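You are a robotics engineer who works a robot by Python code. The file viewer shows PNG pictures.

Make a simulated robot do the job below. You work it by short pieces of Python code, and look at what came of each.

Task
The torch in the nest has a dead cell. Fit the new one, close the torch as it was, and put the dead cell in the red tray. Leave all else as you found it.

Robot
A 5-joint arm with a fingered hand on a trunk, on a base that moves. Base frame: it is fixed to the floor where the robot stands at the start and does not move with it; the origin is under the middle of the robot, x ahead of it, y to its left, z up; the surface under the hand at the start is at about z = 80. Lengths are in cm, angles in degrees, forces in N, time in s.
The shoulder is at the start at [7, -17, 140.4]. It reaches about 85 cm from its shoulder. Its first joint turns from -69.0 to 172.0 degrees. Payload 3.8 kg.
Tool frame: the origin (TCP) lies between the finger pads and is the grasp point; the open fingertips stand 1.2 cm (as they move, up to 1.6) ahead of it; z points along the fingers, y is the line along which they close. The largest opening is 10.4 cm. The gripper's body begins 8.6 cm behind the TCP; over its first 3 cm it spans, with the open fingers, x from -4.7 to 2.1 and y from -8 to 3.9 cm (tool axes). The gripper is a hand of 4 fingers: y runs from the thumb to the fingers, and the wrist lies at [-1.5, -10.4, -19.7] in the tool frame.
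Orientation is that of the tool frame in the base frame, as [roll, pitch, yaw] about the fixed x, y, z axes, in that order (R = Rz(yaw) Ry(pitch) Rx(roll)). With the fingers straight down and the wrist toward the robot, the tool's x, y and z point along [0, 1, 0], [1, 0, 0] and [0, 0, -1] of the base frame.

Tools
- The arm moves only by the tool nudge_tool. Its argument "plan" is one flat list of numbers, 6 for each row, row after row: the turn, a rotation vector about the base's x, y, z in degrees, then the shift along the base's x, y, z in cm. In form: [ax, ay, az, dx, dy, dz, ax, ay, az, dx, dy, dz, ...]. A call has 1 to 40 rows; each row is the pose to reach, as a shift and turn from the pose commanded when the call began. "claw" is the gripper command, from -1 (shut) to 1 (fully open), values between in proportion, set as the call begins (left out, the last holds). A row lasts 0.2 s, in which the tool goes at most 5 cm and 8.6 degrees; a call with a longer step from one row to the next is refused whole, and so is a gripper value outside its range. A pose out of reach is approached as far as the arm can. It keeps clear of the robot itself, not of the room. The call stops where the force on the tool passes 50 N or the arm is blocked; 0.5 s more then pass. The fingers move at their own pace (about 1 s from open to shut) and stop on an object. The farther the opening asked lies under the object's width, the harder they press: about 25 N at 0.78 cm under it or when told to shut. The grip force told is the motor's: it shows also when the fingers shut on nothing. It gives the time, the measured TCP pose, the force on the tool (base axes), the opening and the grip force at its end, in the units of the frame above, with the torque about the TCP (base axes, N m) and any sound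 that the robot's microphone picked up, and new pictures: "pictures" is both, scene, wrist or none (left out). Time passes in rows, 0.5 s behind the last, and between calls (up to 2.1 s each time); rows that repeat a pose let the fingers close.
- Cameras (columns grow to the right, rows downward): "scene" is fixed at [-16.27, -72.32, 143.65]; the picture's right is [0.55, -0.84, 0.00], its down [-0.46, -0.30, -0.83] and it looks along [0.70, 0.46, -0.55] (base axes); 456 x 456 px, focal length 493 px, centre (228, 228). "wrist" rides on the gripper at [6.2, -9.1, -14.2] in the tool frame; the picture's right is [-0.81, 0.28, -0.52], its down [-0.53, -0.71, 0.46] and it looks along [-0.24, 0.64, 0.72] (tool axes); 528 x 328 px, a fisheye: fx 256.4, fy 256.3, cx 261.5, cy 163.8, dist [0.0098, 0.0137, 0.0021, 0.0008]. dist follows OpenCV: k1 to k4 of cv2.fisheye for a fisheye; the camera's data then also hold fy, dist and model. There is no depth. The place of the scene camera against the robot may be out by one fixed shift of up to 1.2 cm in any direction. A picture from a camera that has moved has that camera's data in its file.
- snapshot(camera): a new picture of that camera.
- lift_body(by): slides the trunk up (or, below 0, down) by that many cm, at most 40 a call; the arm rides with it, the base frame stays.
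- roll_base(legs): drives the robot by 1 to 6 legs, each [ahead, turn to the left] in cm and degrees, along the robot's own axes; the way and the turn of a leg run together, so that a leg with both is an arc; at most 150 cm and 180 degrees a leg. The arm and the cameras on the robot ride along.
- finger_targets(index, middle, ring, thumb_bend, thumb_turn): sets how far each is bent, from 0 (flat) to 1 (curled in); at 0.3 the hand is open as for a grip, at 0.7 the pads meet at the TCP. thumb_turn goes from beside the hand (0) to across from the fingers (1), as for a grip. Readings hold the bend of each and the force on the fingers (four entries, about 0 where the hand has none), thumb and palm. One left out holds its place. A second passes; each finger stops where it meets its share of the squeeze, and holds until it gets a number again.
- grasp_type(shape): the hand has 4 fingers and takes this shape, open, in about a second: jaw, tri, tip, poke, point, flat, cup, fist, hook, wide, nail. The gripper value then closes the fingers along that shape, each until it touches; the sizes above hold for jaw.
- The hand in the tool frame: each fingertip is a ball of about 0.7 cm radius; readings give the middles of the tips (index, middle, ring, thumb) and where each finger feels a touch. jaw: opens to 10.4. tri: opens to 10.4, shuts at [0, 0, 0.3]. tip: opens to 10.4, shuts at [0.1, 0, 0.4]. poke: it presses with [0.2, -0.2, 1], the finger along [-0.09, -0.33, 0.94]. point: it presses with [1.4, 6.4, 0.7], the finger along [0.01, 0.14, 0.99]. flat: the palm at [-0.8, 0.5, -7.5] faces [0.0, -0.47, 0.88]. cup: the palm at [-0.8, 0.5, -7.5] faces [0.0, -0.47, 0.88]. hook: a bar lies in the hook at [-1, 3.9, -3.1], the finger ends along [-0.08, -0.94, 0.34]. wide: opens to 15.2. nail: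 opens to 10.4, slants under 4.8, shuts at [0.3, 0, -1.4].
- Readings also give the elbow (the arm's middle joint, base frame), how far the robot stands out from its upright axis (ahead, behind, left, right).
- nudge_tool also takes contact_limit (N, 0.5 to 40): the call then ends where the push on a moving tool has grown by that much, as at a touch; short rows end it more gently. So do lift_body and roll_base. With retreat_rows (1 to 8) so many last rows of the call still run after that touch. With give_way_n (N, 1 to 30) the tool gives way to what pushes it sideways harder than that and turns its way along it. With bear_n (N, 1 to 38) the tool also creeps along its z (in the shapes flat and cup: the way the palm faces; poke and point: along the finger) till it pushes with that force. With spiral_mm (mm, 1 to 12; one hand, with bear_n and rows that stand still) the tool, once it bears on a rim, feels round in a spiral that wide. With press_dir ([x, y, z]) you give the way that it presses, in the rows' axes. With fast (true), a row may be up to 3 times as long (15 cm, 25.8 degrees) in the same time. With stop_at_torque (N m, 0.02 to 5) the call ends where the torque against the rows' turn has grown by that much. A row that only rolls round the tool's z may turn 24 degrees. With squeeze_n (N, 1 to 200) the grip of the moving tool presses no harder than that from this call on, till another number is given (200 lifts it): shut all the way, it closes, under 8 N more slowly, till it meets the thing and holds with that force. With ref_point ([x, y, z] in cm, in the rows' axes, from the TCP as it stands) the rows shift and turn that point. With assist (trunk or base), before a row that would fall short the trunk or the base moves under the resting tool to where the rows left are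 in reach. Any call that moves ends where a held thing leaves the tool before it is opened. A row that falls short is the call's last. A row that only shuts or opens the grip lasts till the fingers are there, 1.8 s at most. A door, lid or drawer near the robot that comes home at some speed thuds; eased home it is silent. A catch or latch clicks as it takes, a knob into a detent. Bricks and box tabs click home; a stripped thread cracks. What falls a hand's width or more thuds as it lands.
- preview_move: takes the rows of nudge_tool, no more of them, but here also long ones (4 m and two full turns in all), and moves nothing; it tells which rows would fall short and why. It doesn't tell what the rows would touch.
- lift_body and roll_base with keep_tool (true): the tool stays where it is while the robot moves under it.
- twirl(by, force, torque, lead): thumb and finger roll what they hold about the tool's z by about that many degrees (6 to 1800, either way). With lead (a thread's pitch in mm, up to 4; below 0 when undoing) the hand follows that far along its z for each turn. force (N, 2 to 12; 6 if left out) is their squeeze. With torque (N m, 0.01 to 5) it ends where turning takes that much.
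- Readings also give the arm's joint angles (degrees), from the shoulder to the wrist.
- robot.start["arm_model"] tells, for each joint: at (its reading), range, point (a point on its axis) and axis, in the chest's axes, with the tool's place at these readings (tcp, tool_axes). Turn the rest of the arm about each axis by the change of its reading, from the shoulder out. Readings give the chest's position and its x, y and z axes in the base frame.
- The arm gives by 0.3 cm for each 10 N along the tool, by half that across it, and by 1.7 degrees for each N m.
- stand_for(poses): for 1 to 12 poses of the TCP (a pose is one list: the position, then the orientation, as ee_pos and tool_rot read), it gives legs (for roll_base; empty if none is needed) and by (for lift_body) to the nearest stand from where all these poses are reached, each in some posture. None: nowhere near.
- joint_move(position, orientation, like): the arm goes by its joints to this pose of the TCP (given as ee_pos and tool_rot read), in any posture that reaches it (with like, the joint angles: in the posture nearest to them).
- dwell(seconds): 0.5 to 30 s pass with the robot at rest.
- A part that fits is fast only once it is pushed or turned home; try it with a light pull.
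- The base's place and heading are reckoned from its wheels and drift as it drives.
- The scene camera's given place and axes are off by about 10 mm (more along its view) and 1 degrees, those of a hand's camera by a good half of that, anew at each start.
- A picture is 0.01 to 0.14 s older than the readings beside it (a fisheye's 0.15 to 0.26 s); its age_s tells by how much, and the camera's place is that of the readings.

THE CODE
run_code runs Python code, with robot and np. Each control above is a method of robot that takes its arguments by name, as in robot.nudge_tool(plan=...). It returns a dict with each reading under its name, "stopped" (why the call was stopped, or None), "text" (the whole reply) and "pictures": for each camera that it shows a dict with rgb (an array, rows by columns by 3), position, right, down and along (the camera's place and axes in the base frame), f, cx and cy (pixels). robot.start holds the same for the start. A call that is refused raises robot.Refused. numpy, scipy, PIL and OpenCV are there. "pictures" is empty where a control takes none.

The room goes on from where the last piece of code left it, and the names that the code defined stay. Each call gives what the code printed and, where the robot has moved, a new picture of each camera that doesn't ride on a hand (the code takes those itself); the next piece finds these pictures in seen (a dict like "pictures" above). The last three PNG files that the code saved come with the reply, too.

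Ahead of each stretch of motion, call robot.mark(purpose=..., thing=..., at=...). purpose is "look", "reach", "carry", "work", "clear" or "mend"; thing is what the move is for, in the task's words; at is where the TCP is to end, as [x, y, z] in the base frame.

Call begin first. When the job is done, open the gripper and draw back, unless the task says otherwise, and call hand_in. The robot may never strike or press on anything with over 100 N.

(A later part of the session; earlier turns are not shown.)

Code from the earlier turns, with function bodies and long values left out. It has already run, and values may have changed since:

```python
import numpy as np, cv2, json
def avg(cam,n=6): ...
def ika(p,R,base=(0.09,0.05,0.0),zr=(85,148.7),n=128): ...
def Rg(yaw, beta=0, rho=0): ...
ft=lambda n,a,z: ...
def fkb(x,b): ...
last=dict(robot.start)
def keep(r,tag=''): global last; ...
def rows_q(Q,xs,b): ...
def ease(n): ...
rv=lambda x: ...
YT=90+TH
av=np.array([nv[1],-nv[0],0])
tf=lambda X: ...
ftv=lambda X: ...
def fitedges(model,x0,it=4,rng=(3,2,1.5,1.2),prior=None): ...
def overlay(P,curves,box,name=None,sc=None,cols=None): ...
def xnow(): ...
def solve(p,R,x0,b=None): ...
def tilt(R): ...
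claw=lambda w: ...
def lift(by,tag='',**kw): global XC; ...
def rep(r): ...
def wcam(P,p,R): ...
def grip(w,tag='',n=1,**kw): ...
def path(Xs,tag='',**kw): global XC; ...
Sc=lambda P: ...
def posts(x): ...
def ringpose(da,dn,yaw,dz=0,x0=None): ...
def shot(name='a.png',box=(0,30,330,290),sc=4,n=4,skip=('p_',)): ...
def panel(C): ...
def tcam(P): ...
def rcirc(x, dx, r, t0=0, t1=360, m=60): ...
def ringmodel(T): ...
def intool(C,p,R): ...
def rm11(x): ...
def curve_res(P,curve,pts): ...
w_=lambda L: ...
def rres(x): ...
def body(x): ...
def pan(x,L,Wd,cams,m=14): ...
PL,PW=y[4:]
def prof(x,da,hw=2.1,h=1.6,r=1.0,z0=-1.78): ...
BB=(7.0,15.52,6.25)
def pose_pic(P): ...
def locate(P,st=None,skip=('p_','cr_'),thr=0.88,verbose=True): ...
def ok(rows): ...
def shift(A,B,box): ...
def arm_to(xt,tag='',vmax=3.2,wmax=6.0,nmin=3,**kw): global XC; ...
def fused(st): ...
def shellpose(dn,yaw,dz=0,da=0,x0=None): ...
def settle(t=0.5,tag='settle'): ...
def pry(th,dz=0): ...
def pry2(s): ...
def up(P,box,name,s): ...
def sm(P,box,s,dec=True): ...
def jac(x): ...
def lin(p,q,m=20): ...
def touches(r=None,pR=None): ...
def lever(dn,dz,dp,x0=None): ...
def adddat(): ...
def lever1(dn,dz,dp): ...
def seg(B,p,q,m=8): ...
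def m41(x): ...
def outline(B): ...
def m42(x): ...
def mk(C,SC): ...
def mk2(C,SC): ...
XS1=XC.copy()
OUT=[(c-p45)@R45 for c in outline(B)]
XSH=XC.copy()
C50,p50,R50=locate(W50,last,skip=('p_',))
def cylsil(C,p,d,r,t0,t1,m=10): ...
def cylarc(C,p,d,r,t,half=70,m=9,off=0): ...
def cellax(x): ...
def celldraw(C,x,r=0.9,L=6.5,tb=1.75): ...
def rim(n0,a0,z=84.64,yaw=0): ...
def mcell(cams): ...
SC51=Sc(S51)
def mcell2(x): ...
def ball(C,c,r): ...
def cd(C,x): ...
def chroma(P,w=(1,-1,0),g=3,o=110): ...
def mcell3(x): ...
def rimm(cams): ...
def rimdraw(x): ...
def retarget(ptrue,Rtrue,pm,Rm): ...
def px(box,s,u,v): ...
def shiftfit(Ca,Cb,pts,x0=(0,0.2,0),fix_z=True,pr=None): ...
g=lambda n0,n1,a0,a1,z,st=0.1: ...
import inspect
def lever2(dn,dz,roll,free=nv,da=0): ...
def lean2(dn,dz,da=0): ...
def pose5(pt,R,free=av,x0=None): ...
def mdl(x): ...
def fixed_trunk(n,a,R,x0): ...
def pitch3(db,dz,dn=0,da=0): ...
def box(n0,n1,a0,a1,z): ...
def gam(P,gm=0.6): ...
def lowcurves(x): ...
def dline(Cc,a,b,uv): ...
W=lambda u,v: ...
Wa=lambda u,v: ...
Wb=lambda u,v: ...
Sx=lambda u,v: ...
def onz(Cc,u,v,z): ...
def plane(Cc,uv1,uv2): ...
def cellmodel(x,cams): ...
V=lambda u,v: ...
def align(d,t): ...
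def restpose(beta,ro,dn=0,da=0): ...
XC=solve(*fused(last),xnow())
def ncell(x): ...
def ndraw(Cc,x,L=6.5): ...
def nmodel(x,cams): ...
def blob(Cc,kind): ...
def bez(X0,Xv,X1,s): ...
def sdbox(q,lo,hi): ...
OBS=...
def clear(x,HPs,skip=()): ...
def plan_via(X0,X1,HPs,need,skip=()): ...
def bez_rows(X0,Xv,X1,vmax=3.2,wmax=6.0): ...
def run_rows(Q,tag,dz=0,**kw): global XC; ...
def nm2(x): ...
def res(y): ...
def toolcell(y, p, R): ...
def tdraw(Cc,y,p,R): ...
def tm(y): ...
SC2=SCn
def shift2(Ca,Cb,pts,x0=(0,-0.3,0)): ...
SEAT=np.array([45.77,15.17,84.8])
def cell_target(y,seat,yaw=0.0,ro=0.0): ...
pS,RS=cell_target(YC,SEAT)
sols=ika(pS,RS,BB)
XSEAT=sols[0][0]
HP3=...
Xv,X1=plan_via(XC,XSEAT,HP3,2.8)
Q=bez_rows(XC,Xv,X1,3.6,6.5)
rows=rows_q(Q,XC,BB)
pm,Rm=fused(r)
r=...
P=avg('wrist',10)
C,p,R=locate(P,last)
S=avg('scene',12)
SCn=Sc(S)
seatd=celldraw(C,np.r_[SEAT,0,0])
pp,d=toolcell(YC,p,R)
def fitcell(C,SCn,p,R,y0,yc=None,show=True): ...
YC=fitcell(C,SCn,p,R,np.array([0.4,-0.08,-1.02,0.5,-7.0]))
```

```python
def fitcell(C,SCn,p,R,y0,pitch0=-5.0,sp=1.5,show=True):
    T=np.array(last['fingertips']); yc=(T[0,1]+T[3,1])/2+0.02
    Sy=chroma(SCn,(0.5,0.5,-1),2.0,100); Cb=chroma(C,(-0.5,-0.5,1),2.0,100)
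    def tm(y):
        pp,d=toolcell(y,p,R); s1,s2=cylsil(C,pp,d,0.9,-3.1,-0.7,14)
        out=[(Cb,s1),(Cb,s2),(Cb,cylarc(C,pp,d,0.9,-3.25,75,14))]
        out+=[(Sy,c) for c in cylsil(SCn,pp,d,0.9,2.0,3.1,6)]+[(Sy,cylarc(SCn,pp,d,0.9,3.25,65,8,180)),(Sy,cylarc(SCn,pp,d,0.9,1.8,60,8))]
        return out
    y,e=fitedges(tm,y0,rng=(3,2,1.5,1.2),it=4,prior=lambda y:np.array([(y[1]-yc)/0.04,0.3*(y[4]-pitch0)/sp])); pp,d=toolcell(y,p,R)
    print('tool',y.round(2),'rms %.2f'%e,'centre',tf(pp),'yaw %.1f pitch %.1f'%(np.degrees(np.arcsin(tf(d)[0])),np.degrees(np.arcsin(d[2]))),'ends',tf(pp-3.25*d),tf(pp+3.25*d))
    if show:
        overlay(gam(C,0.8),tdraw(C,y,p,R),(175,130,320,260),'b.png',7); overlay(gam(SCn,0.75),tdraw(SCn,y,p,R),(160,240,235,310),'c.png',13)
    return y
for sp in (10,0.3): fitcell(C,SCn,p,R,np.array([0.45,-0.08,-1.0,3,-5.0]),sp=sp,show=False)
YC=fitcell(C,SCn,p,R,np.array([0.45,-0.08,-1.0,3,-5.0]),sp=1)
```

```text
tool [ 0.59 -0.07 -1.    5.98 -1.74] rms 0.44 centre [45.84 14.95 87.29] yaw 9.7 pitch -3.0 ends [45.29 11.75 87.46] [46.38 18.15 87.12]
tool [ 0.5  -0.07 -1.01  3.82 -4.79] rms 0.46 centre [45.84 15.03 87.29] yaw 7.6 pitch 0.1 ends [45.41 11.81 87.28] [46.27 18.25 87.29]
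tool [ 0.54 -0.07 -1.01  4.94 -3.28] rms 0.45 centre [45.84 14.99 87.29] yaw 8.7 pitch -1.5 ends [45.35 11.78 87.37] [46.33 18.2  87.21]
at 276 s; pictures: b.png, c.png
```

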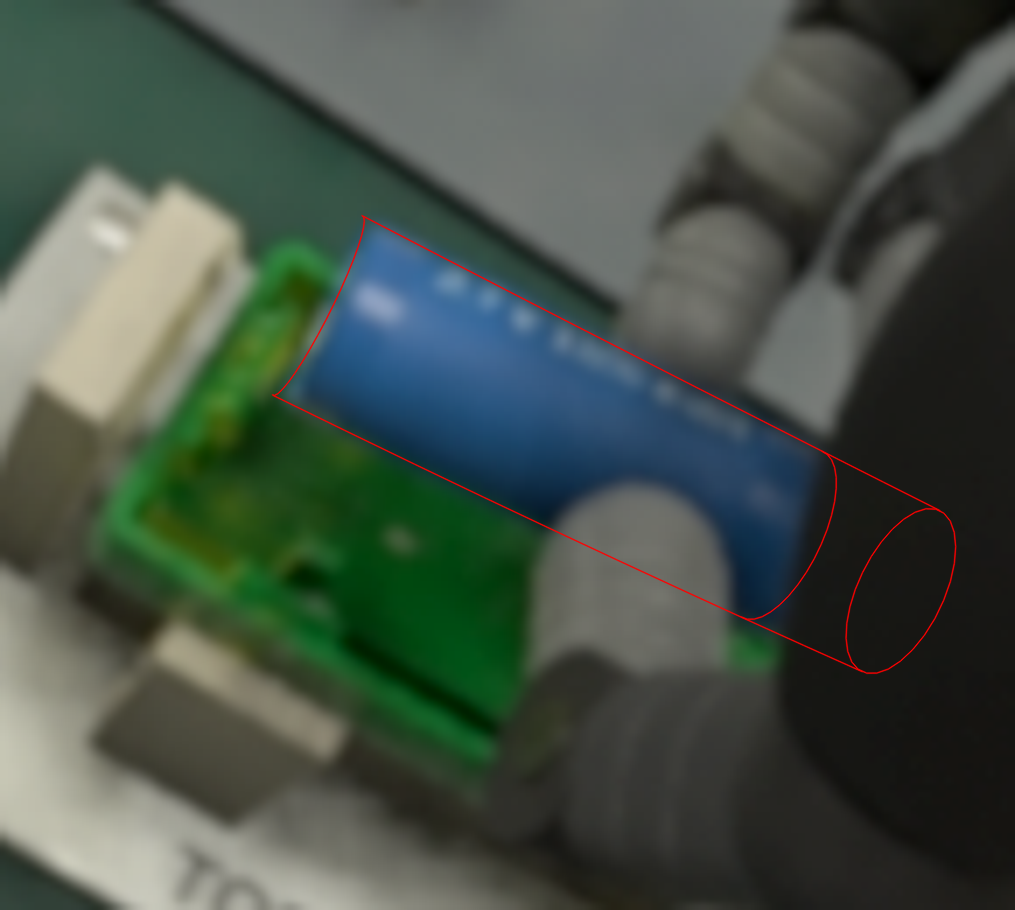

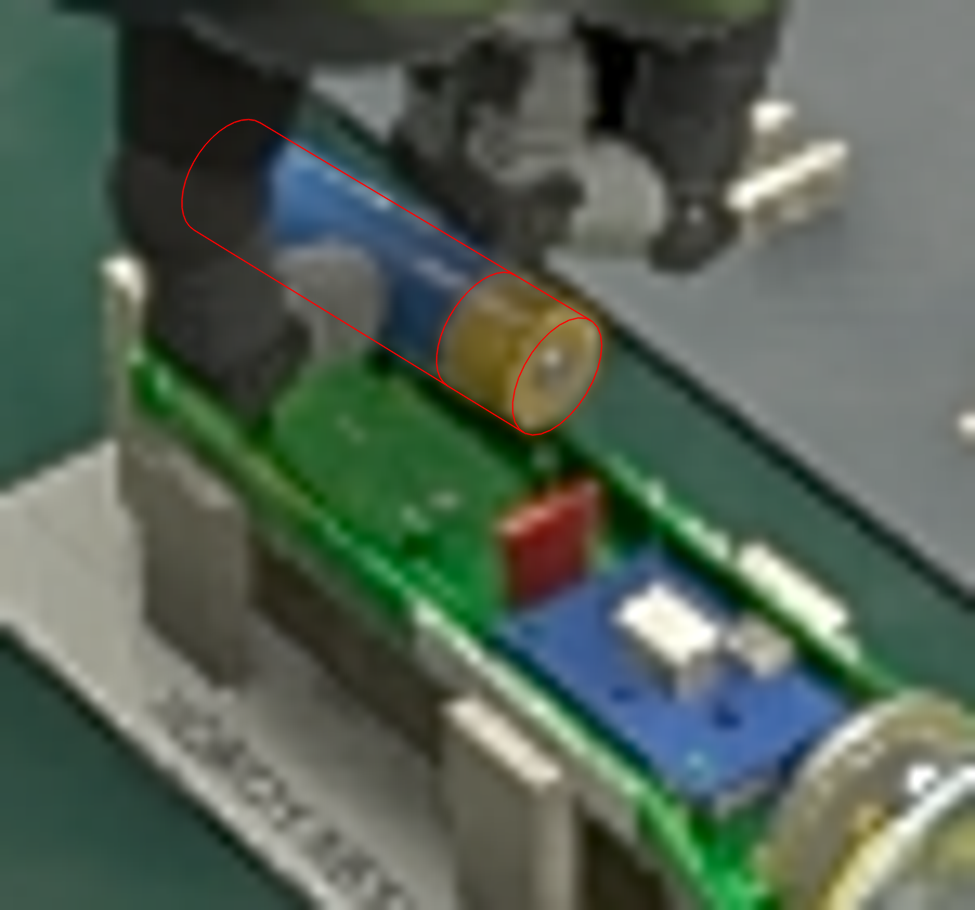

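```python
YC=np.array([0.47,-0.07,-1.01,3.6,-4.9])
def correct(ptrue_c,dtrue,target,yaw_t=0.0,ref=None):
    """turn about the vertical and shift, so that the point ref (tool) comes over target; trunk fixed"""
    from scipy.optimize import brentq
    pc_,Rc=fkb(XC,BB); yaw_now=np.degrees(np.arctan2(tf(dtrue)[0],tf(dtrue)[1]))
    k=np.sign(tf(rv([0,0,1.0])@av)[0]); Rn=rv([0,0,k*(yaw_t-yaw_now)])@Rc
    dxy=np.array(target[:2])-tf(ptrue_c)[:2]; c0=pc_+Rc@ref+ftv([dxy[0],dxy[1],0])
    f=lambda dz:solve(c0+[0,0,dz]-Rn@ref,Rn,XC); dz=brentq(lambda dz:f(dz)[5]-XC[5],-4,4); print('shift',dxy.round(2),'turn %.1f'%(yaw_t-yaw_now),'dz %.2f'%dz); return f(dz),dz
pp,d=toolcell(YC,p,R)
Xt,dz=correct(pp,d,SEAT,0.0,YC[:3])
assert dz>-0.7
r=path([XC+(Xt-XC)*s_ for s_ in (0.3,0.75,1.0)],'align cell')
h=tf(pp)[2]+dz-86.55
if h>0.25: r=lift(-h,'to contacts')
else: r=settle()
touches()
P=avg('wrist',10); C,p,R=locate(P,last); S=avg('scene',12); SCn=Sc(S)
YC=fitcell(C,SCn,p,R,YC,sp=0.5)
```

```text
shift [-0.07  0.11] turn -7.3 dz -0.54
[align cell] t=276.9 stop=None cmd [45.75 15.57 86.02] [-0.15  4.99  3.34] meas [45.7 15.6 85.6] [-0.14  4.85  3.06] F(n,a,z) [-0.81 -0.29 -0.5 ] T [ 0.01 -0.   -0.02] w 1.01 gf 17.7 chest 138.18
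     tips [[0.42, 1.23, -1.31], [-0.92, -0.24, -5.77], [-2.52, -0.47, -6.52], [0.18, -1.44, -1.54]] ff [16.3, 0.0, 0.0, 0.1, 16.0, 0.0] {'touch': [[0.09, 0.82, -0.95], None, None, [0.13, -0.94, -1.0]], "joints allow a turn about the tool's z of": [10.0, -10.0]}
[settle] t=277.4 stop=None cmd [45.75 15.57 86.02] [-0.15  4.99  3.34] meas [45.71 15.61 85.6 ] [-0.14  4.82  3.02] F(n,a,z) [-0.4 -0.3 -0.2] T [ 0.02 -0.04  0.  ] w 1.01 gf 18.0 chest 138.18
     tips [[0.42, 1.23, -1.31], [-0.92, -0.24, -5.77], [-2.52, -0.47, -6.52], [0.18, -1.44, -1.54]] ff [16.2, 0.0, 0.0, 0.0, 15.9, 0.0] {'mean force': [0.04, -0.1, -0.94], 'touch': [[0.13, 0.86, -0.89], None, None, [0.12, -0.88, -0.98]]}
    I  16.2 N tip [46.96 15.36 86.94] off [-0.38  0.23 -0.44]
    M   0.0 N tip [45.4  16.99 91.27] off None
    R   0.0 N tip [45.08 18.64 91.89] off None
    T  15.9 N tip [44.28 15.48 87.15] off [ 0.56  0.04 -0.56]
locate 14 pts med 0.28 bad [('m_fl', np.float64(3.3)), ('n_nl', np.float64(0.6)), ('mc_nl', np.float64(0.7))] [45.7  15.58 85.73] [-0.09  4.68  3.21] | reading [45.78 15.62 85.77] [-0.11  4.74  2.99]
tool [ 0.55 -0.05 -0.98  6.28 -1.89] rms 0.57 centre [45.68 15.11 86.75] yaw 3.1 pitch -2.8 ends [45.51 11.87 86.91] [45.85 18.35 86.59]
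at 277 s; pictures: scene, b.png, c.png
```

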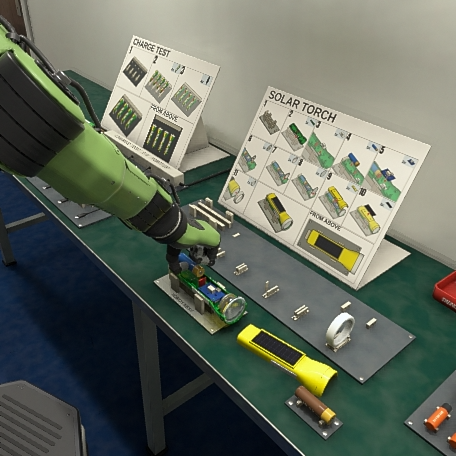

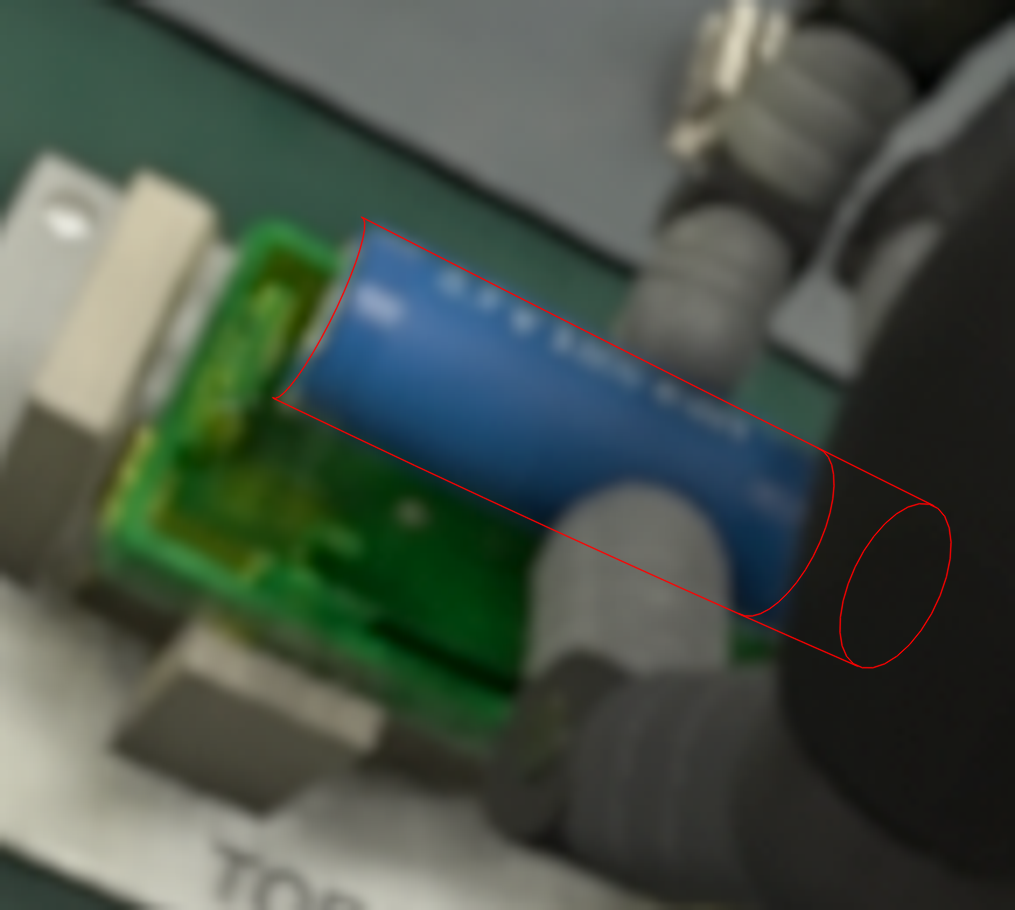

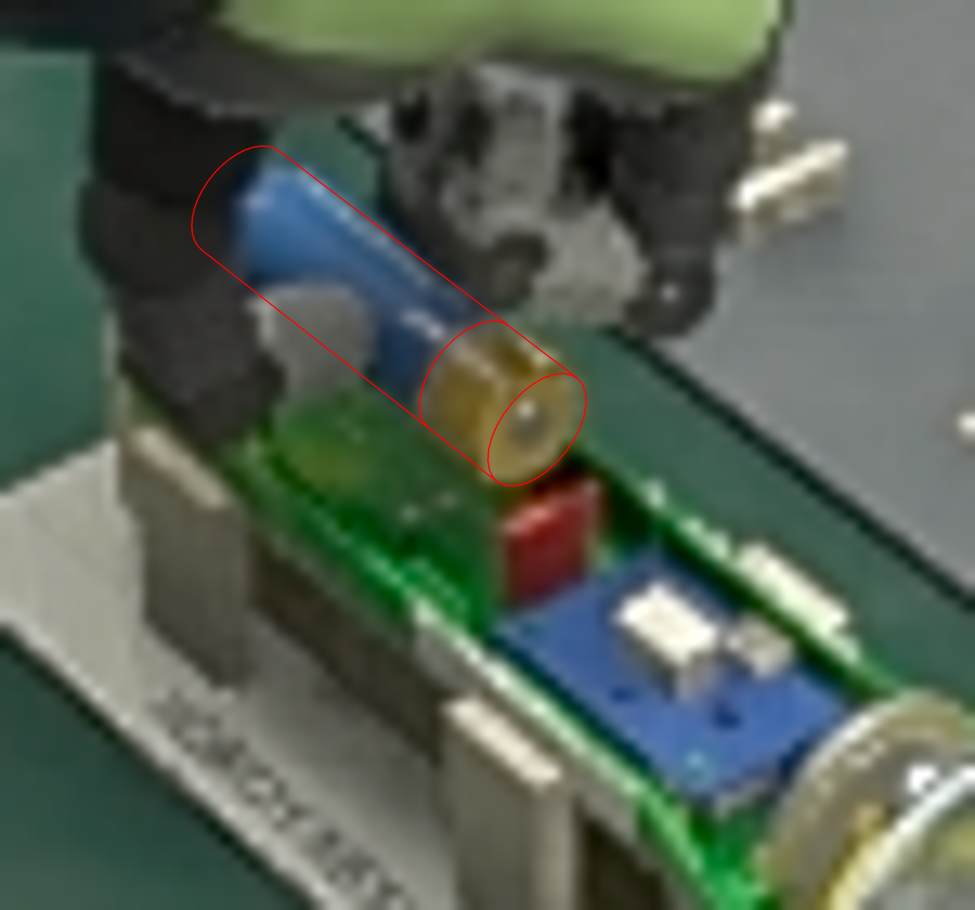

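```python
z0=tf(fused(last)[0])[2]
r=lift(-2.0,'into bay',contact_limit=5); XC=solve(*fused(last),xnow()); touches(); print('went',z0-tf(fused(last)[0])[2],r.get('heard'))
P=avg('wrist',6); C,p,R=locate(P,last); S=avg('scene',8); SCn=Sc(S)
pp,d=toolcell(YC,p,R); print(tf(pp))
up(gam(C,0.8),(175,130,320,260),'b.png',7); up(gam(SCn,0.75),(160,240,235,310),'c.png',13)
```

```text
[into bay] t=279.2 stop=the force on the tool changed by as much as was asked; the commanded pose is now the measured one cmd [45.75 15.57 86.02] [-0.15  4.99  3.34] meas [45.74 15.71 84.28] [0.02 4.87 3.02] F(n,a,z) [ 0.85  0.8  -0.5 ] T [ 0.04 -0.   -0.01] w 1.09 gf 18.2 chest 136.74
     tips [[0.42, 1.23, -1.31], [-0.92, -0.24, -5.77], [-2.52, -0.47, -6.52], [0.25, -1.49, -1.52]] ff [17.2, 0.0, 0.0, 0.0, 16.8, 0.0] {'touch': [[0.15, 0.71, -0.98], None, None, [0.07, -0.95, -1.05]]}
    I  17.2 N tip [46.99 15.46 85.62] off [-0.53  0.21 -0.35]
    M   0.0 N tip [45.44 17.1  89.95] off None
    R   0.0 N tip [45.13 18.74 90.56] off None
    T  16.8 N tip [44.27 15.51 85.82] off [ 0.53  0.17 -0.48]
went 1.3236658212467205 None
locate 12 pts med 0.30 bad [('mc_nl', np.float64(0.9))] [45.79 15.63 84.3 ] [-0.04  4.7   3.19] | reading [45.72 15.61 84.25] [0.01 4.77 2.98]
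[45.77 15.17 85.33]
at 279 s; pictures: scene, b.png, c.png
```

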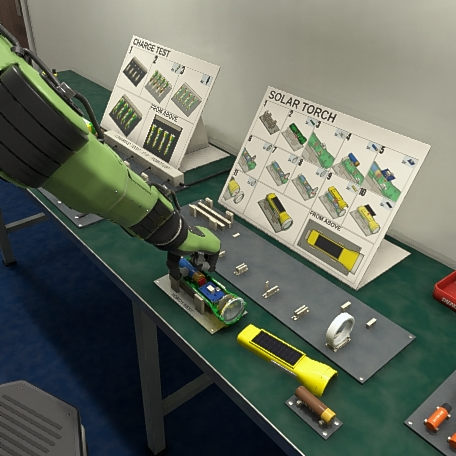

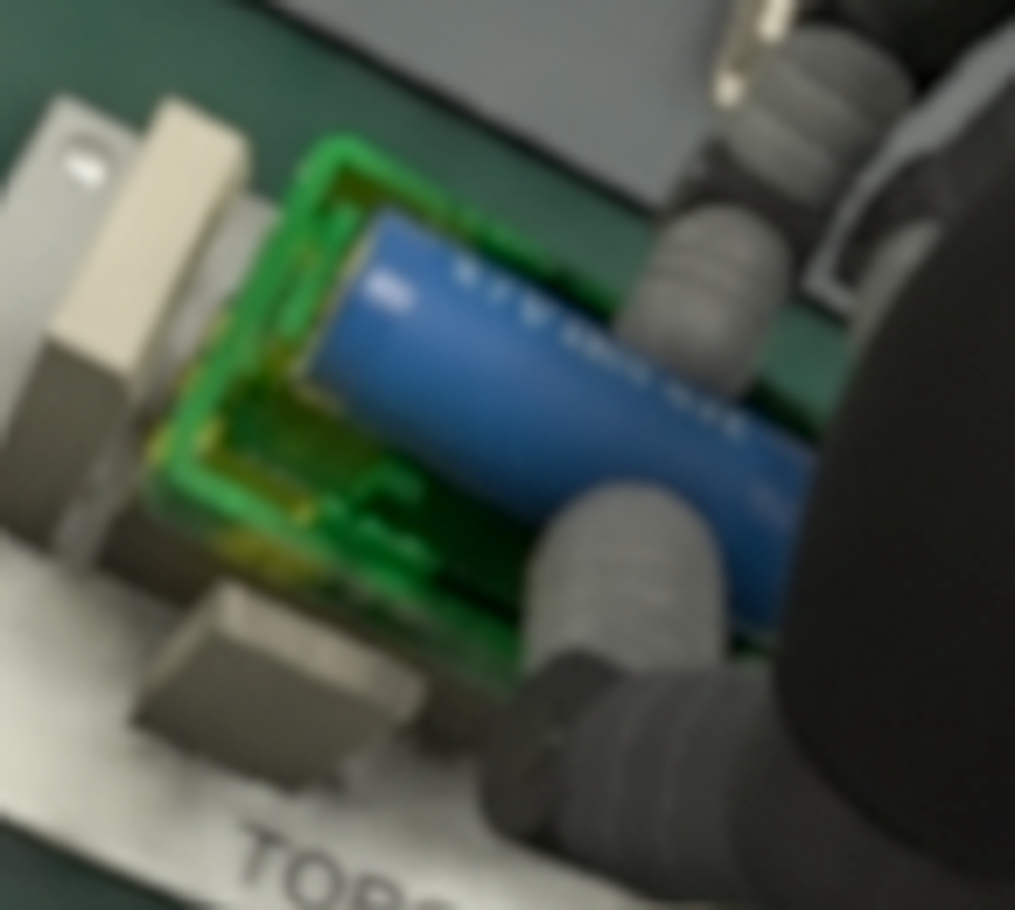

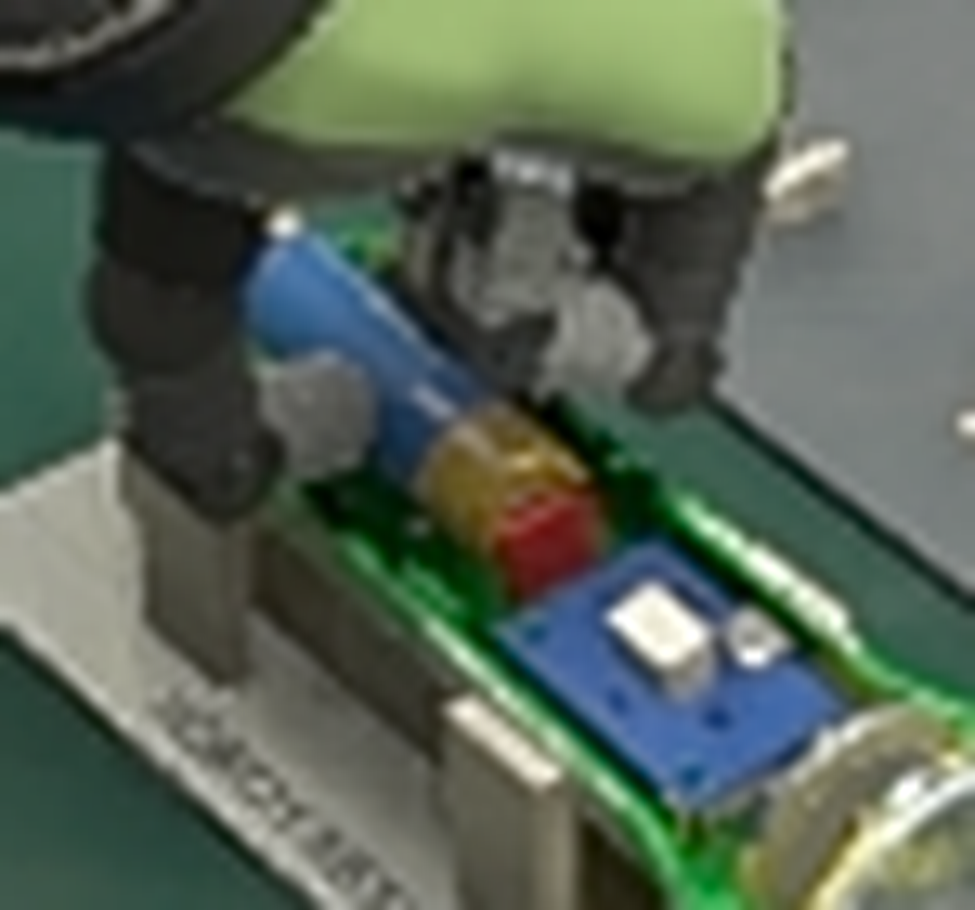

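```python
robot.mark(purpose='work',thing='new cell',at=ft(45.77,15.6,83.7).round(1).tolist())
r=lift(-1.5,'press cell',contact_limit=20); XC=solve(*fused(last),xnow()); touches(); print(r.get('heard'))
P=avg('wrist',6); C,p,R=locate(P,last); S=avg('scene',8); SCn=Sc(S)
pp,d=toolcell(YC,p,R); print(tf(pp))
up(gam(C,0.8),(175,130,320,260),'b.png',7); up(gam(SCn,0.75),(160,245,250,330),'c.png',11)
```

```text
[press cell] t=280.8 stop=the force on the tool changed by as much as was asked; the commanded pose is now the measured one cmd [45.74 15.71 84.28] [0.02 4.87 3.02] meas [45.91 15.61 83.7 ] [-0.3   4.96  2.91] F(n,a,z) [-3.24  0.28  6.9 ] T [0.05 0.06 0.03] w 1.15 gf 17.9 chest 135.85
     tips [[0.32, 1.19, -1.39], [-0.92, -0.24, -5.77], [-2.52, -0.47, -6.52], [0.16, -1.43, -1.47]] ff [25.0, 0.0, 0.0, 0.0, 22.5, 0.0] {'touch': [[0.0, 1.01, -0.88], None, None, [0.08, -1.1, -1.17]], 'heard': 'snap'}
    I  25.0 N tip [47.1  15.47 85.12] off [-0.19  0.27 -0.54]
    M   0.0 N tip [45.58 17.01 89.37] off None
    R   0.0 N tip [45.26 18.65 89.98] off None
    T  22.5 N tip [44.48 15.5  85.17] off [ 0.33  0.07 -0.3 ]
snap
locate 12 pts med 0.33 bad [('n_nl', np.float64(0.7)), ('mc_nl', np.float64(1.0))] [45.83 15.47 83.8 ] [-0.4   4.76  3.04] | reading [45.93 15.54 83.74] [-0.25  4.95  2.75]
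[45.8  15.01 84.83]
at 281 s; pictures: scene, b.png, c.png
```

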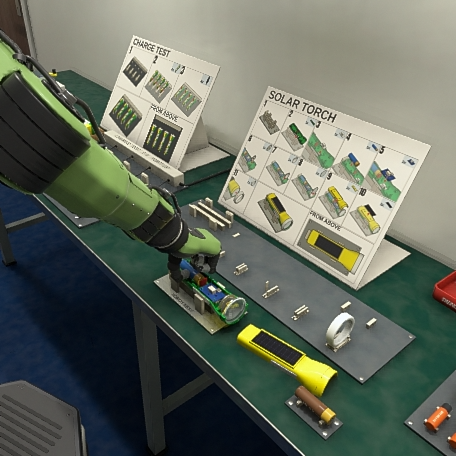

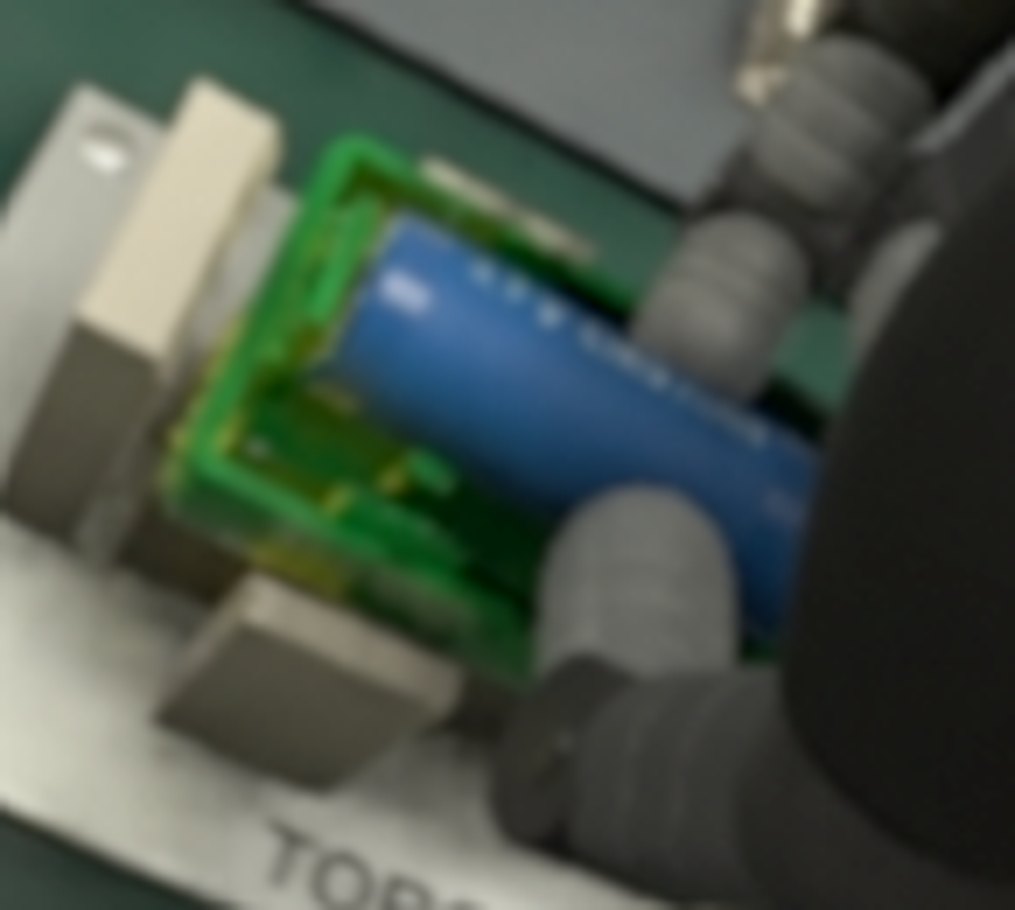

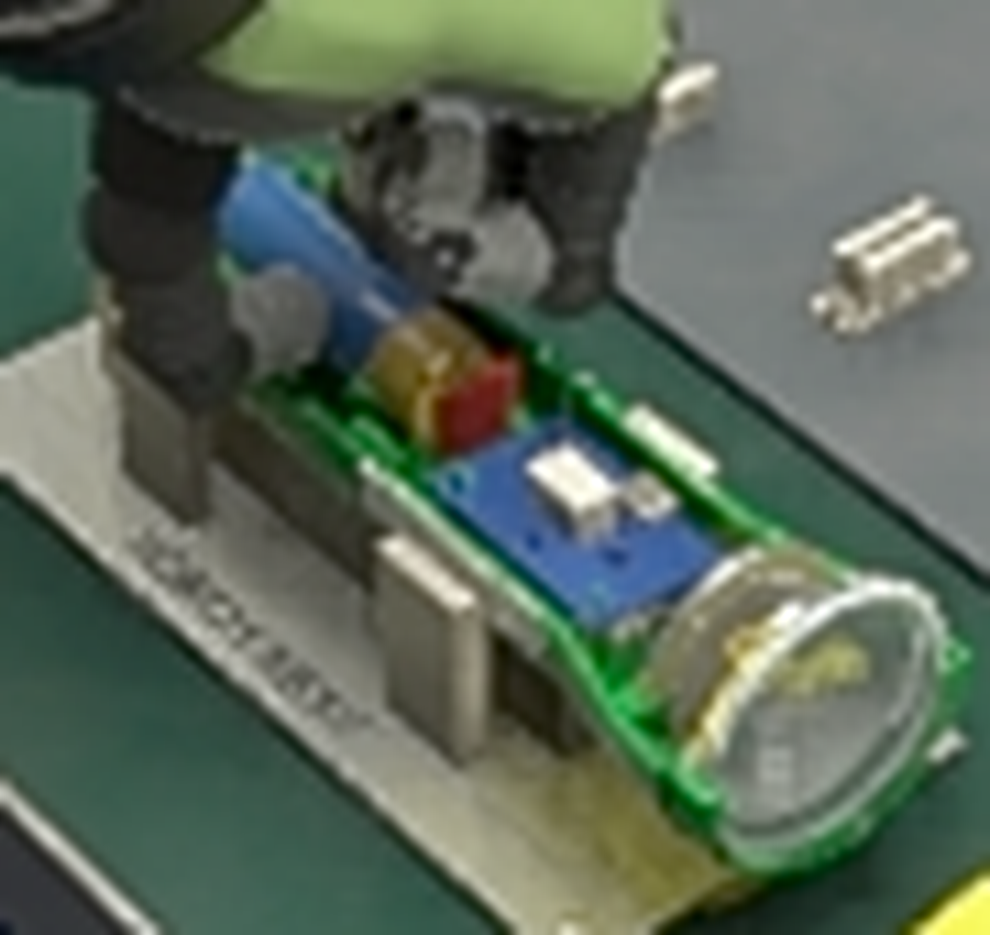

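```python
robot.mark(purpose='clear',thing='new cell',at=ft(45.9,15.6,90.5).round(1).tolist())
r=grip(2.3,'let go',n=1); touches()
r=lift(7.0,'rise')
P=avg('wrist',10); C3,p,R=locate(P,last); S=avg('scene',14); SC3=Sc(S)
up(gam(C3,0.8),(130,130,480,328),'b.png',3.5); up(gam(SC3,0.75),(160,245,250,330),'c.png',11)
print('PCB',shift2(SC51,SC3,g(44.4,47.2,19.8,23.6,84.9,0.15),(0,0,0)))
print('lens',shift2(SC51,SC3,np.array([ft(45.78+r_*np.cos(t),28.3,84.64+r_*np.sin(t)) for r_ in (2.2,2.4,2.6,2.8) for t in np.linspace(0,6.28,60)]),(0,0,0)))
print('tail',shift2(SC2,SC3,np.vstack([g(43.6,44.3,11.1,14.5,84.64),g(47.3,47.95,11.1,14.5,84.64)]),(0,0,0)))
print('upper',shift2(SC51,SC3,g(44.8,49.8,31,42,81.9,0.25),(0,0,0)))
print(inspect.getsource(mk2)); print(OUT if np.size(OUT)<20 else np.shape(OUT)); print(tf(p50),tilt(R50),XSH,XS1)
```

```text
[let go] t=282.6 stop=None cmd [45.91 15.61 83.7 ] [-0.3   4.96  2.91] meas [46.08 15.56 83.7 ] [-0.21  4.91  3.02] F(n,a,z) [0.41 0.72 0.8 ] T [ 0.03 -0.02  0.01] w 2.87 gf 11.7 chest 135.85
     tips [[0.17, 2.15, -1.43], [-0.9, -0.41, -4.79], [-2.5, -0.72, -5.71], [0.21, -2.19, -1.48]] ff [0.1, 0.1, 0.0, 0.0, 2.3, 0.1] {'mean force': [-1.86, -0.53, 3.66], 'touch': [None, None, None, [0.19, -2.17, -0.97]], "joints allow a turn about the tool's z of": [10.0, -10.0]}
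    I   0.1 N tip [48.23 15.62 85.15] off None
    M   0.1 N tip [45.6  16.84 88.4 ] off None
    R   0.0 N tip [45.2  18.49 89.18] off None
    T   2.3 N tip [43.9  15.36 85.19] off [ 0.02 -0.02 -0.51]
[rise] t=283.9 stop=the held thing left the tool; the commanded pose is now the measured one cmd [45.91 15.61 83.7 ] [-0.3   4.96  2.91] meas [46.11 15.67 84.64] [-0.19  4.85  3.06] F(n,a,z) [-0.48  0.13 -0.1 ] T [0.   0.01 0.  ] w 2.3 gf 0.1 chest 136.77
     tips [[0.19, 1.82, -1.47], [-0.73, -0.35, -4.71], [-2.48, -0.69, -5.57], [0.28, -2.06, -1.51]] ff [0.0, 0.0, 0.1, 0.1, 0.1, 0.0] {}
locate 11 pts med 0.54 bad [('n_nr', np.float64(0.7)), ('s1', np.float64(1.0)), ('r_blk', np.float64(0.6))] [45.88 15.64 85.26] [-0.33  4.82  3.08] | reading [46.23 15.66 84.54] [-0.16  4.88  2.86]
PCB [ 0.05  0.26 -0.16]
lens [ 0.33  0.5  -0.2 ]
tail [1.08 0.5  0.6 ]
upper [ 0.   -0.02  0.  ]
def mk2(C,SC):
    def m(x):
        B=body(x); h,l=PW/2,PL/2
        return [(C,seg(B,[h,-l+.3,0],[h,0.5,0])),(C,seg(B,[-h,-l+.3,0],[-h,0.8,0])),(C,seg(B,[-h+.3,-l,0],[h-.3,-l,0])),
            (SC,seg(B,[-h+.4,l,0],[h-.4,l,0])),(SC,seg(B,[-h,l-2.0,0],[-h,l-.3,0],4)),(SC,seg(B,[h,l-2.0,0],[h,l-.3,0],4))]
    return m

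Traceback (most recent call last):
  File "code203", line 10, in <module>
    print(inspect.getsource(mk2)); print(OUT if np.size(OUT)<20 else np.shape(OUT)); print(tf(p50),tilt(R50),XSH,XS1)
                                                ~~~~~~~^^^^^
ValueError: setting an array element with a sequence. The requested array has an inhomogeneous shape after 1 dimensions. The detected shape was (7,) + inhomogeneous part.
at 284 s; pictures: scene, b.png, c.png
```

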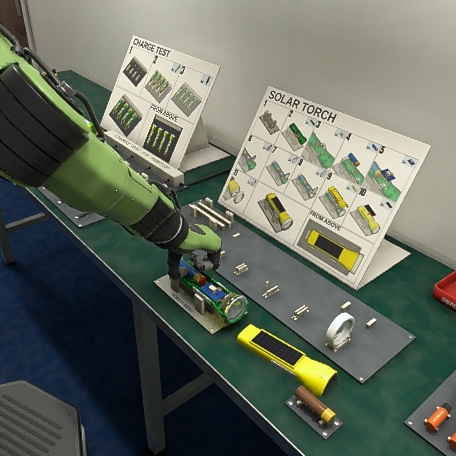

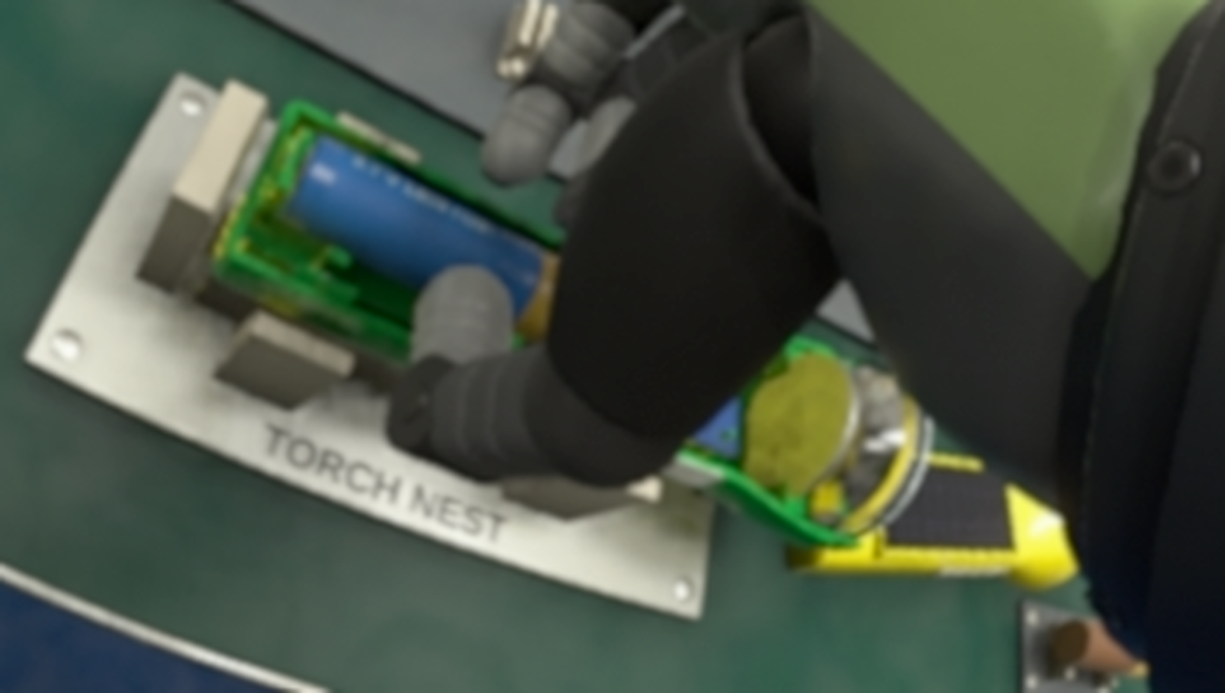

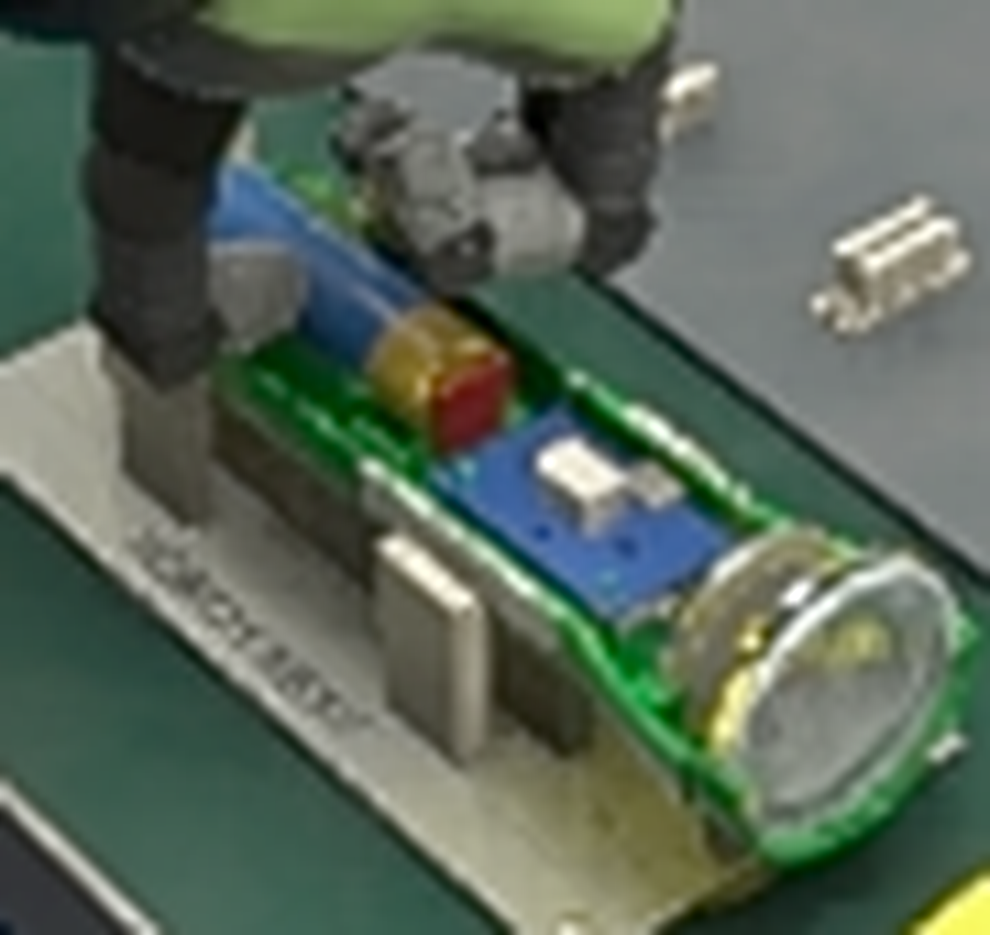

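```python
XC=solve(*fused(last),xnow())
r=lift(6.6,'rise')
robot.mark(purpose='reach',thing='torch upper shell',at=np.round(p50,1).tolist())
r=keep(robot.grasp_type(shape='jaw'),'jaw'); rep(r)
P=avg('wrist',10); C3,p,R=locate(P,last); S=avg('scene',14); SC3=Sc(S)
up(gam(C3,0.8),(130,130,480,328),'b.png',3.5); up(gam(SC3,0.75),(160,245,250,330),'c.png',11)
print('PCB',shift2(SC51,SC3,g(44.4,47.2,19.8,23.6,84.9,0.15),(0,0,0)))
print('lens',shift2(SC51,SC3,np.array([ft(45.78+r_*np.cos(t),28.3,84.64+r_*np.sin(t)) for r_ in (2.2,2.4,2.6,2.8) for t in np.linspace(0,6.28,60)]),(0.2,0,0)))
print('tail',shift2(SC2,SC3,np.vstack([g(43.6,44.3,11.1,14.5,84.64),g(47.3,47.95,11.1,14.5,84.64)]),(0,0,0)))
print(tf(p50),tilt(R50),XSH,XS1,PW,PL)
print([np.shape(o) for o in OUT])
for s_ in np.linspace(0,1,8):
    x_=XC+(np.r_[XSH[:5],XC[5]]-XC)*s_; print(tf(fkb(x_,BB)[0]).round(1),end=' ')
```

```text
[rise] t=285.2 stop=None cmd [46.11 15.67 91.24] [-0.19  4.85  3.06] meas [45.97 15.72 91.16] [-0.2   4.87  3.1 ] F(n,a,z) [0.47 0.18 0.9 ] T [-0.02  0.03  0.  ] w 2.39 gf 0.1 chest 143.32
     tips [[0.21, 1.86, -1.4], [-0.73, -0.35, -4.71], [-2.48, -0.69, -5.57], [0.21, -1.97, -1.46]] ff [0.0, 0.0, 0.1, 0.1, 0.0, 0.0] {}
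[jaw] t=286.1 stop=None cmd [46.11 15.67 91.24] [-0.19  4.85  3.06] meas [45.95 15.71 91.17] [-0.22  4.79  3.16] F(n,a,z) [-0.81 -0.29 -0.5 ] T [-0.01 -0.01  0.  ] w 9.77 gf 0.1 chest 143.32
     tips [[0.52, 5.57, 0.39], [-1.07, 5.62, 0.37], [-2.66, 5.04, 0.28], [0.12, -5.78, 0.16]] ff [0.0, 0.0, 0.0, 0.1, 0.1, 0.0] {}
locate 15 pts med 0.22 bad [('m_fl', np.float64(2.1)), ('m_nr', np.float64(0.9))] [46.07 15.58 91.2 ] [-0.25  4.7   3.19] | reading [45.99 15.57 91.11] [-0.19  4.89  3.02]
PCB [ 0.03  0.26 -0.16]
lens [ 0.34  0.5  -0.2 ]
tail [ 0.16 -0.02  0.  ]
[47.66 37.32 81.24] [  0.04  -0.13 -11.32] [-51.71  73.78  57.41  25.88  82.13 129.77] [-48.3   63.25  97.27 -22.3   80.88 138.74] 3.1442711788344537 8.361782090318352
[(6, 3), (6, 3), (20, 3), (8, 3), (8, 3), (8, 3), (8, 3)]
[46.1 15.7 91.2] [46.7 18.7 90.6] [47.1 21.9 90.4] [47.4 25.1 90.5] [47.6 28.3 91. ] [47.8 31.4 91.8] [47.8 34.4 93.1] [47.8 37.3 94.7]
at 286 s; pictures: scene, b.png, c.png
```

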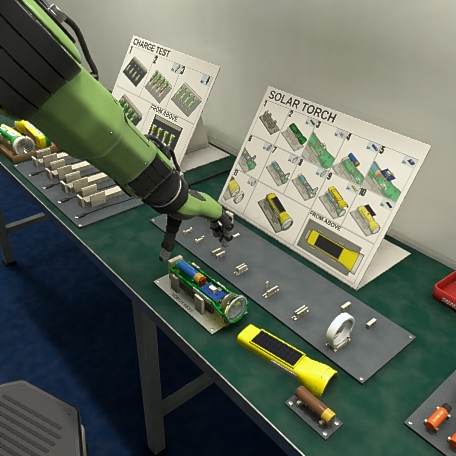

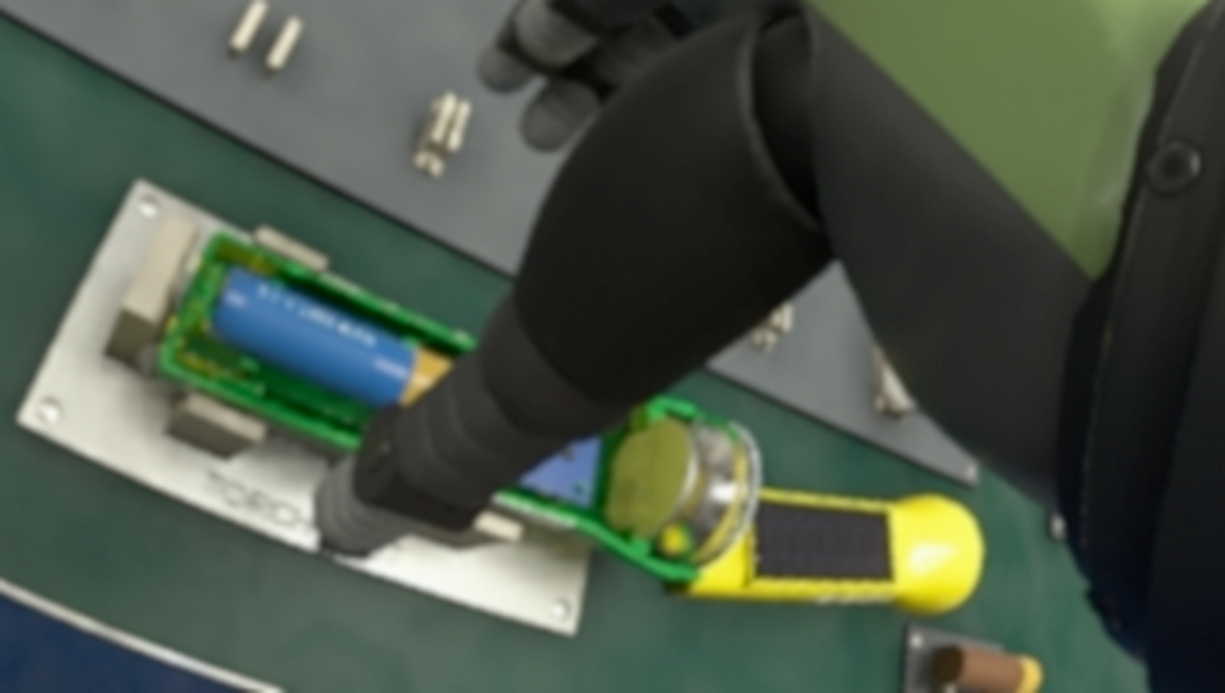

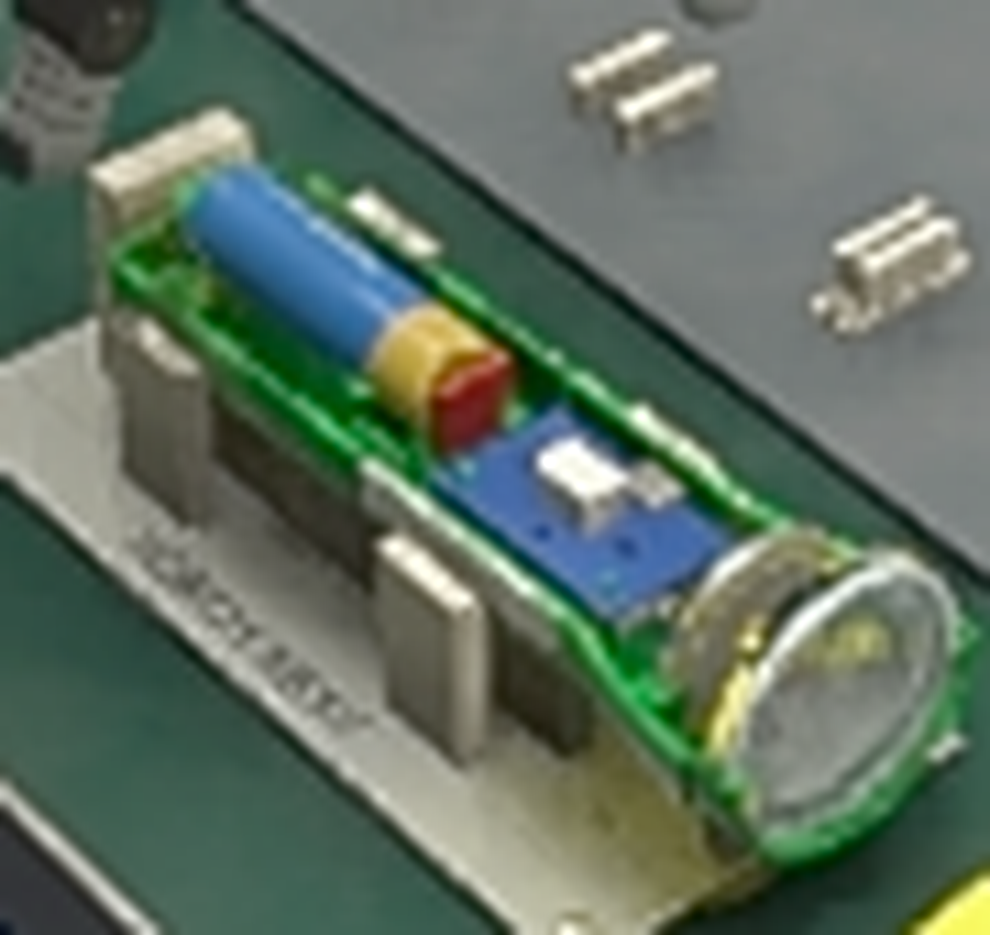

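```python
pG=p50-R50[:,1]*0.15; XG=solve(pG,R50,np.array(XSH))
r=arm_to(XG,'to upper shell',claw=claw(6.0),squeeze_n=8)
pm,Rm=fused(r); assert np.linalg.norm((tf(pm)-tf(pG))[:2])<0.6
r=lift(tf(pG)[2]+2.2-tf(pm)[2],'down to shell'); touches()
P=avg('wrist',8); C,p,R=locate(P,last,thr=0.8); S=avg('scene',8); SCn=Sc(S)
xu=np.array([47.15,36.65,81.9,11.4*np.sign(tf(rv([0,0,1.0])@av)[0]),0,0]); print(xu)
overlay(gam(C,0.9),outline(body(xu)),(130,100,460,320),'b.png',3); print('shell centre in tool',R.T@(ft(*xu[:3])-p))
```

```text
preview ok for dz [-0.25, 0, 0.25]
[to upper shell] t=289.1 stop=None cmd [47.52 37.35 94.54] [  0.04  -0.13 -11.32] meas [47.45 37.33 94.61] [  0.16  -0.11 -11.2 ] F(n,a,z) [0.27 0.24 0.8 ] T [-0.02 -0.01  0.  ] w 6.04 gf 0.0 chest 143.31
     tips [[0.57, 3.77, 0.4], [-1.07, 3.76, 0.44], [-2.66, 3.77, -0.01], [-0.04, -3.82, 0.34]] ff [0.0, 0.0, 0.1, 0.1, 0.0, 0.0] {"joints allow a turn about the tool's z of": [0.0, 0.0]}
[down to shell] t=291.0 stop=None cmd [47.52 37.35 83.38] [  0.04  -0.13 -11.32] meas [47.46 37.45 83.47] [  0.11  -0.23 -11.31] F(n,a,z) [ 0.18 -0.47 -0.7 ] T [0.02 0.02 0.  ] w 6.04 gf 0.1 chest 132.19
     tips [[0.57, 3.77, 0.4], [-1.07, 3.76, 0.44], [-2.66, 3.77, -0.01], [-0.04, -3.82, 0.34]] ff [0.0, 0.0, 0.1, 0.1, 0.1, 0.1] {}
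    I   0.0 N tip [51.05 36.15 83.06] off None
    M   0.0 N tip [51.36 37.76 83.03] off None
    R   0.1 N tip [51.68 39.32 83.49] off None
    T   0.1 N tip [43.72 38.24 83.14] off None
locate 10 pts med 0.34 bad [('card_br', np.float64(1.7))] [47.54 37.46 83.41] [  0.09  -0.04 -11.37] | reading [47.38 37.31 83.49] [  0.11  -0.16 -11.34]
[47.15 36.65 81.9  11.4   0.    0.  ]
shell centre in tool [ 0.87 -0.22  1.51]
at 291 s; pictures: scene, b.png
```

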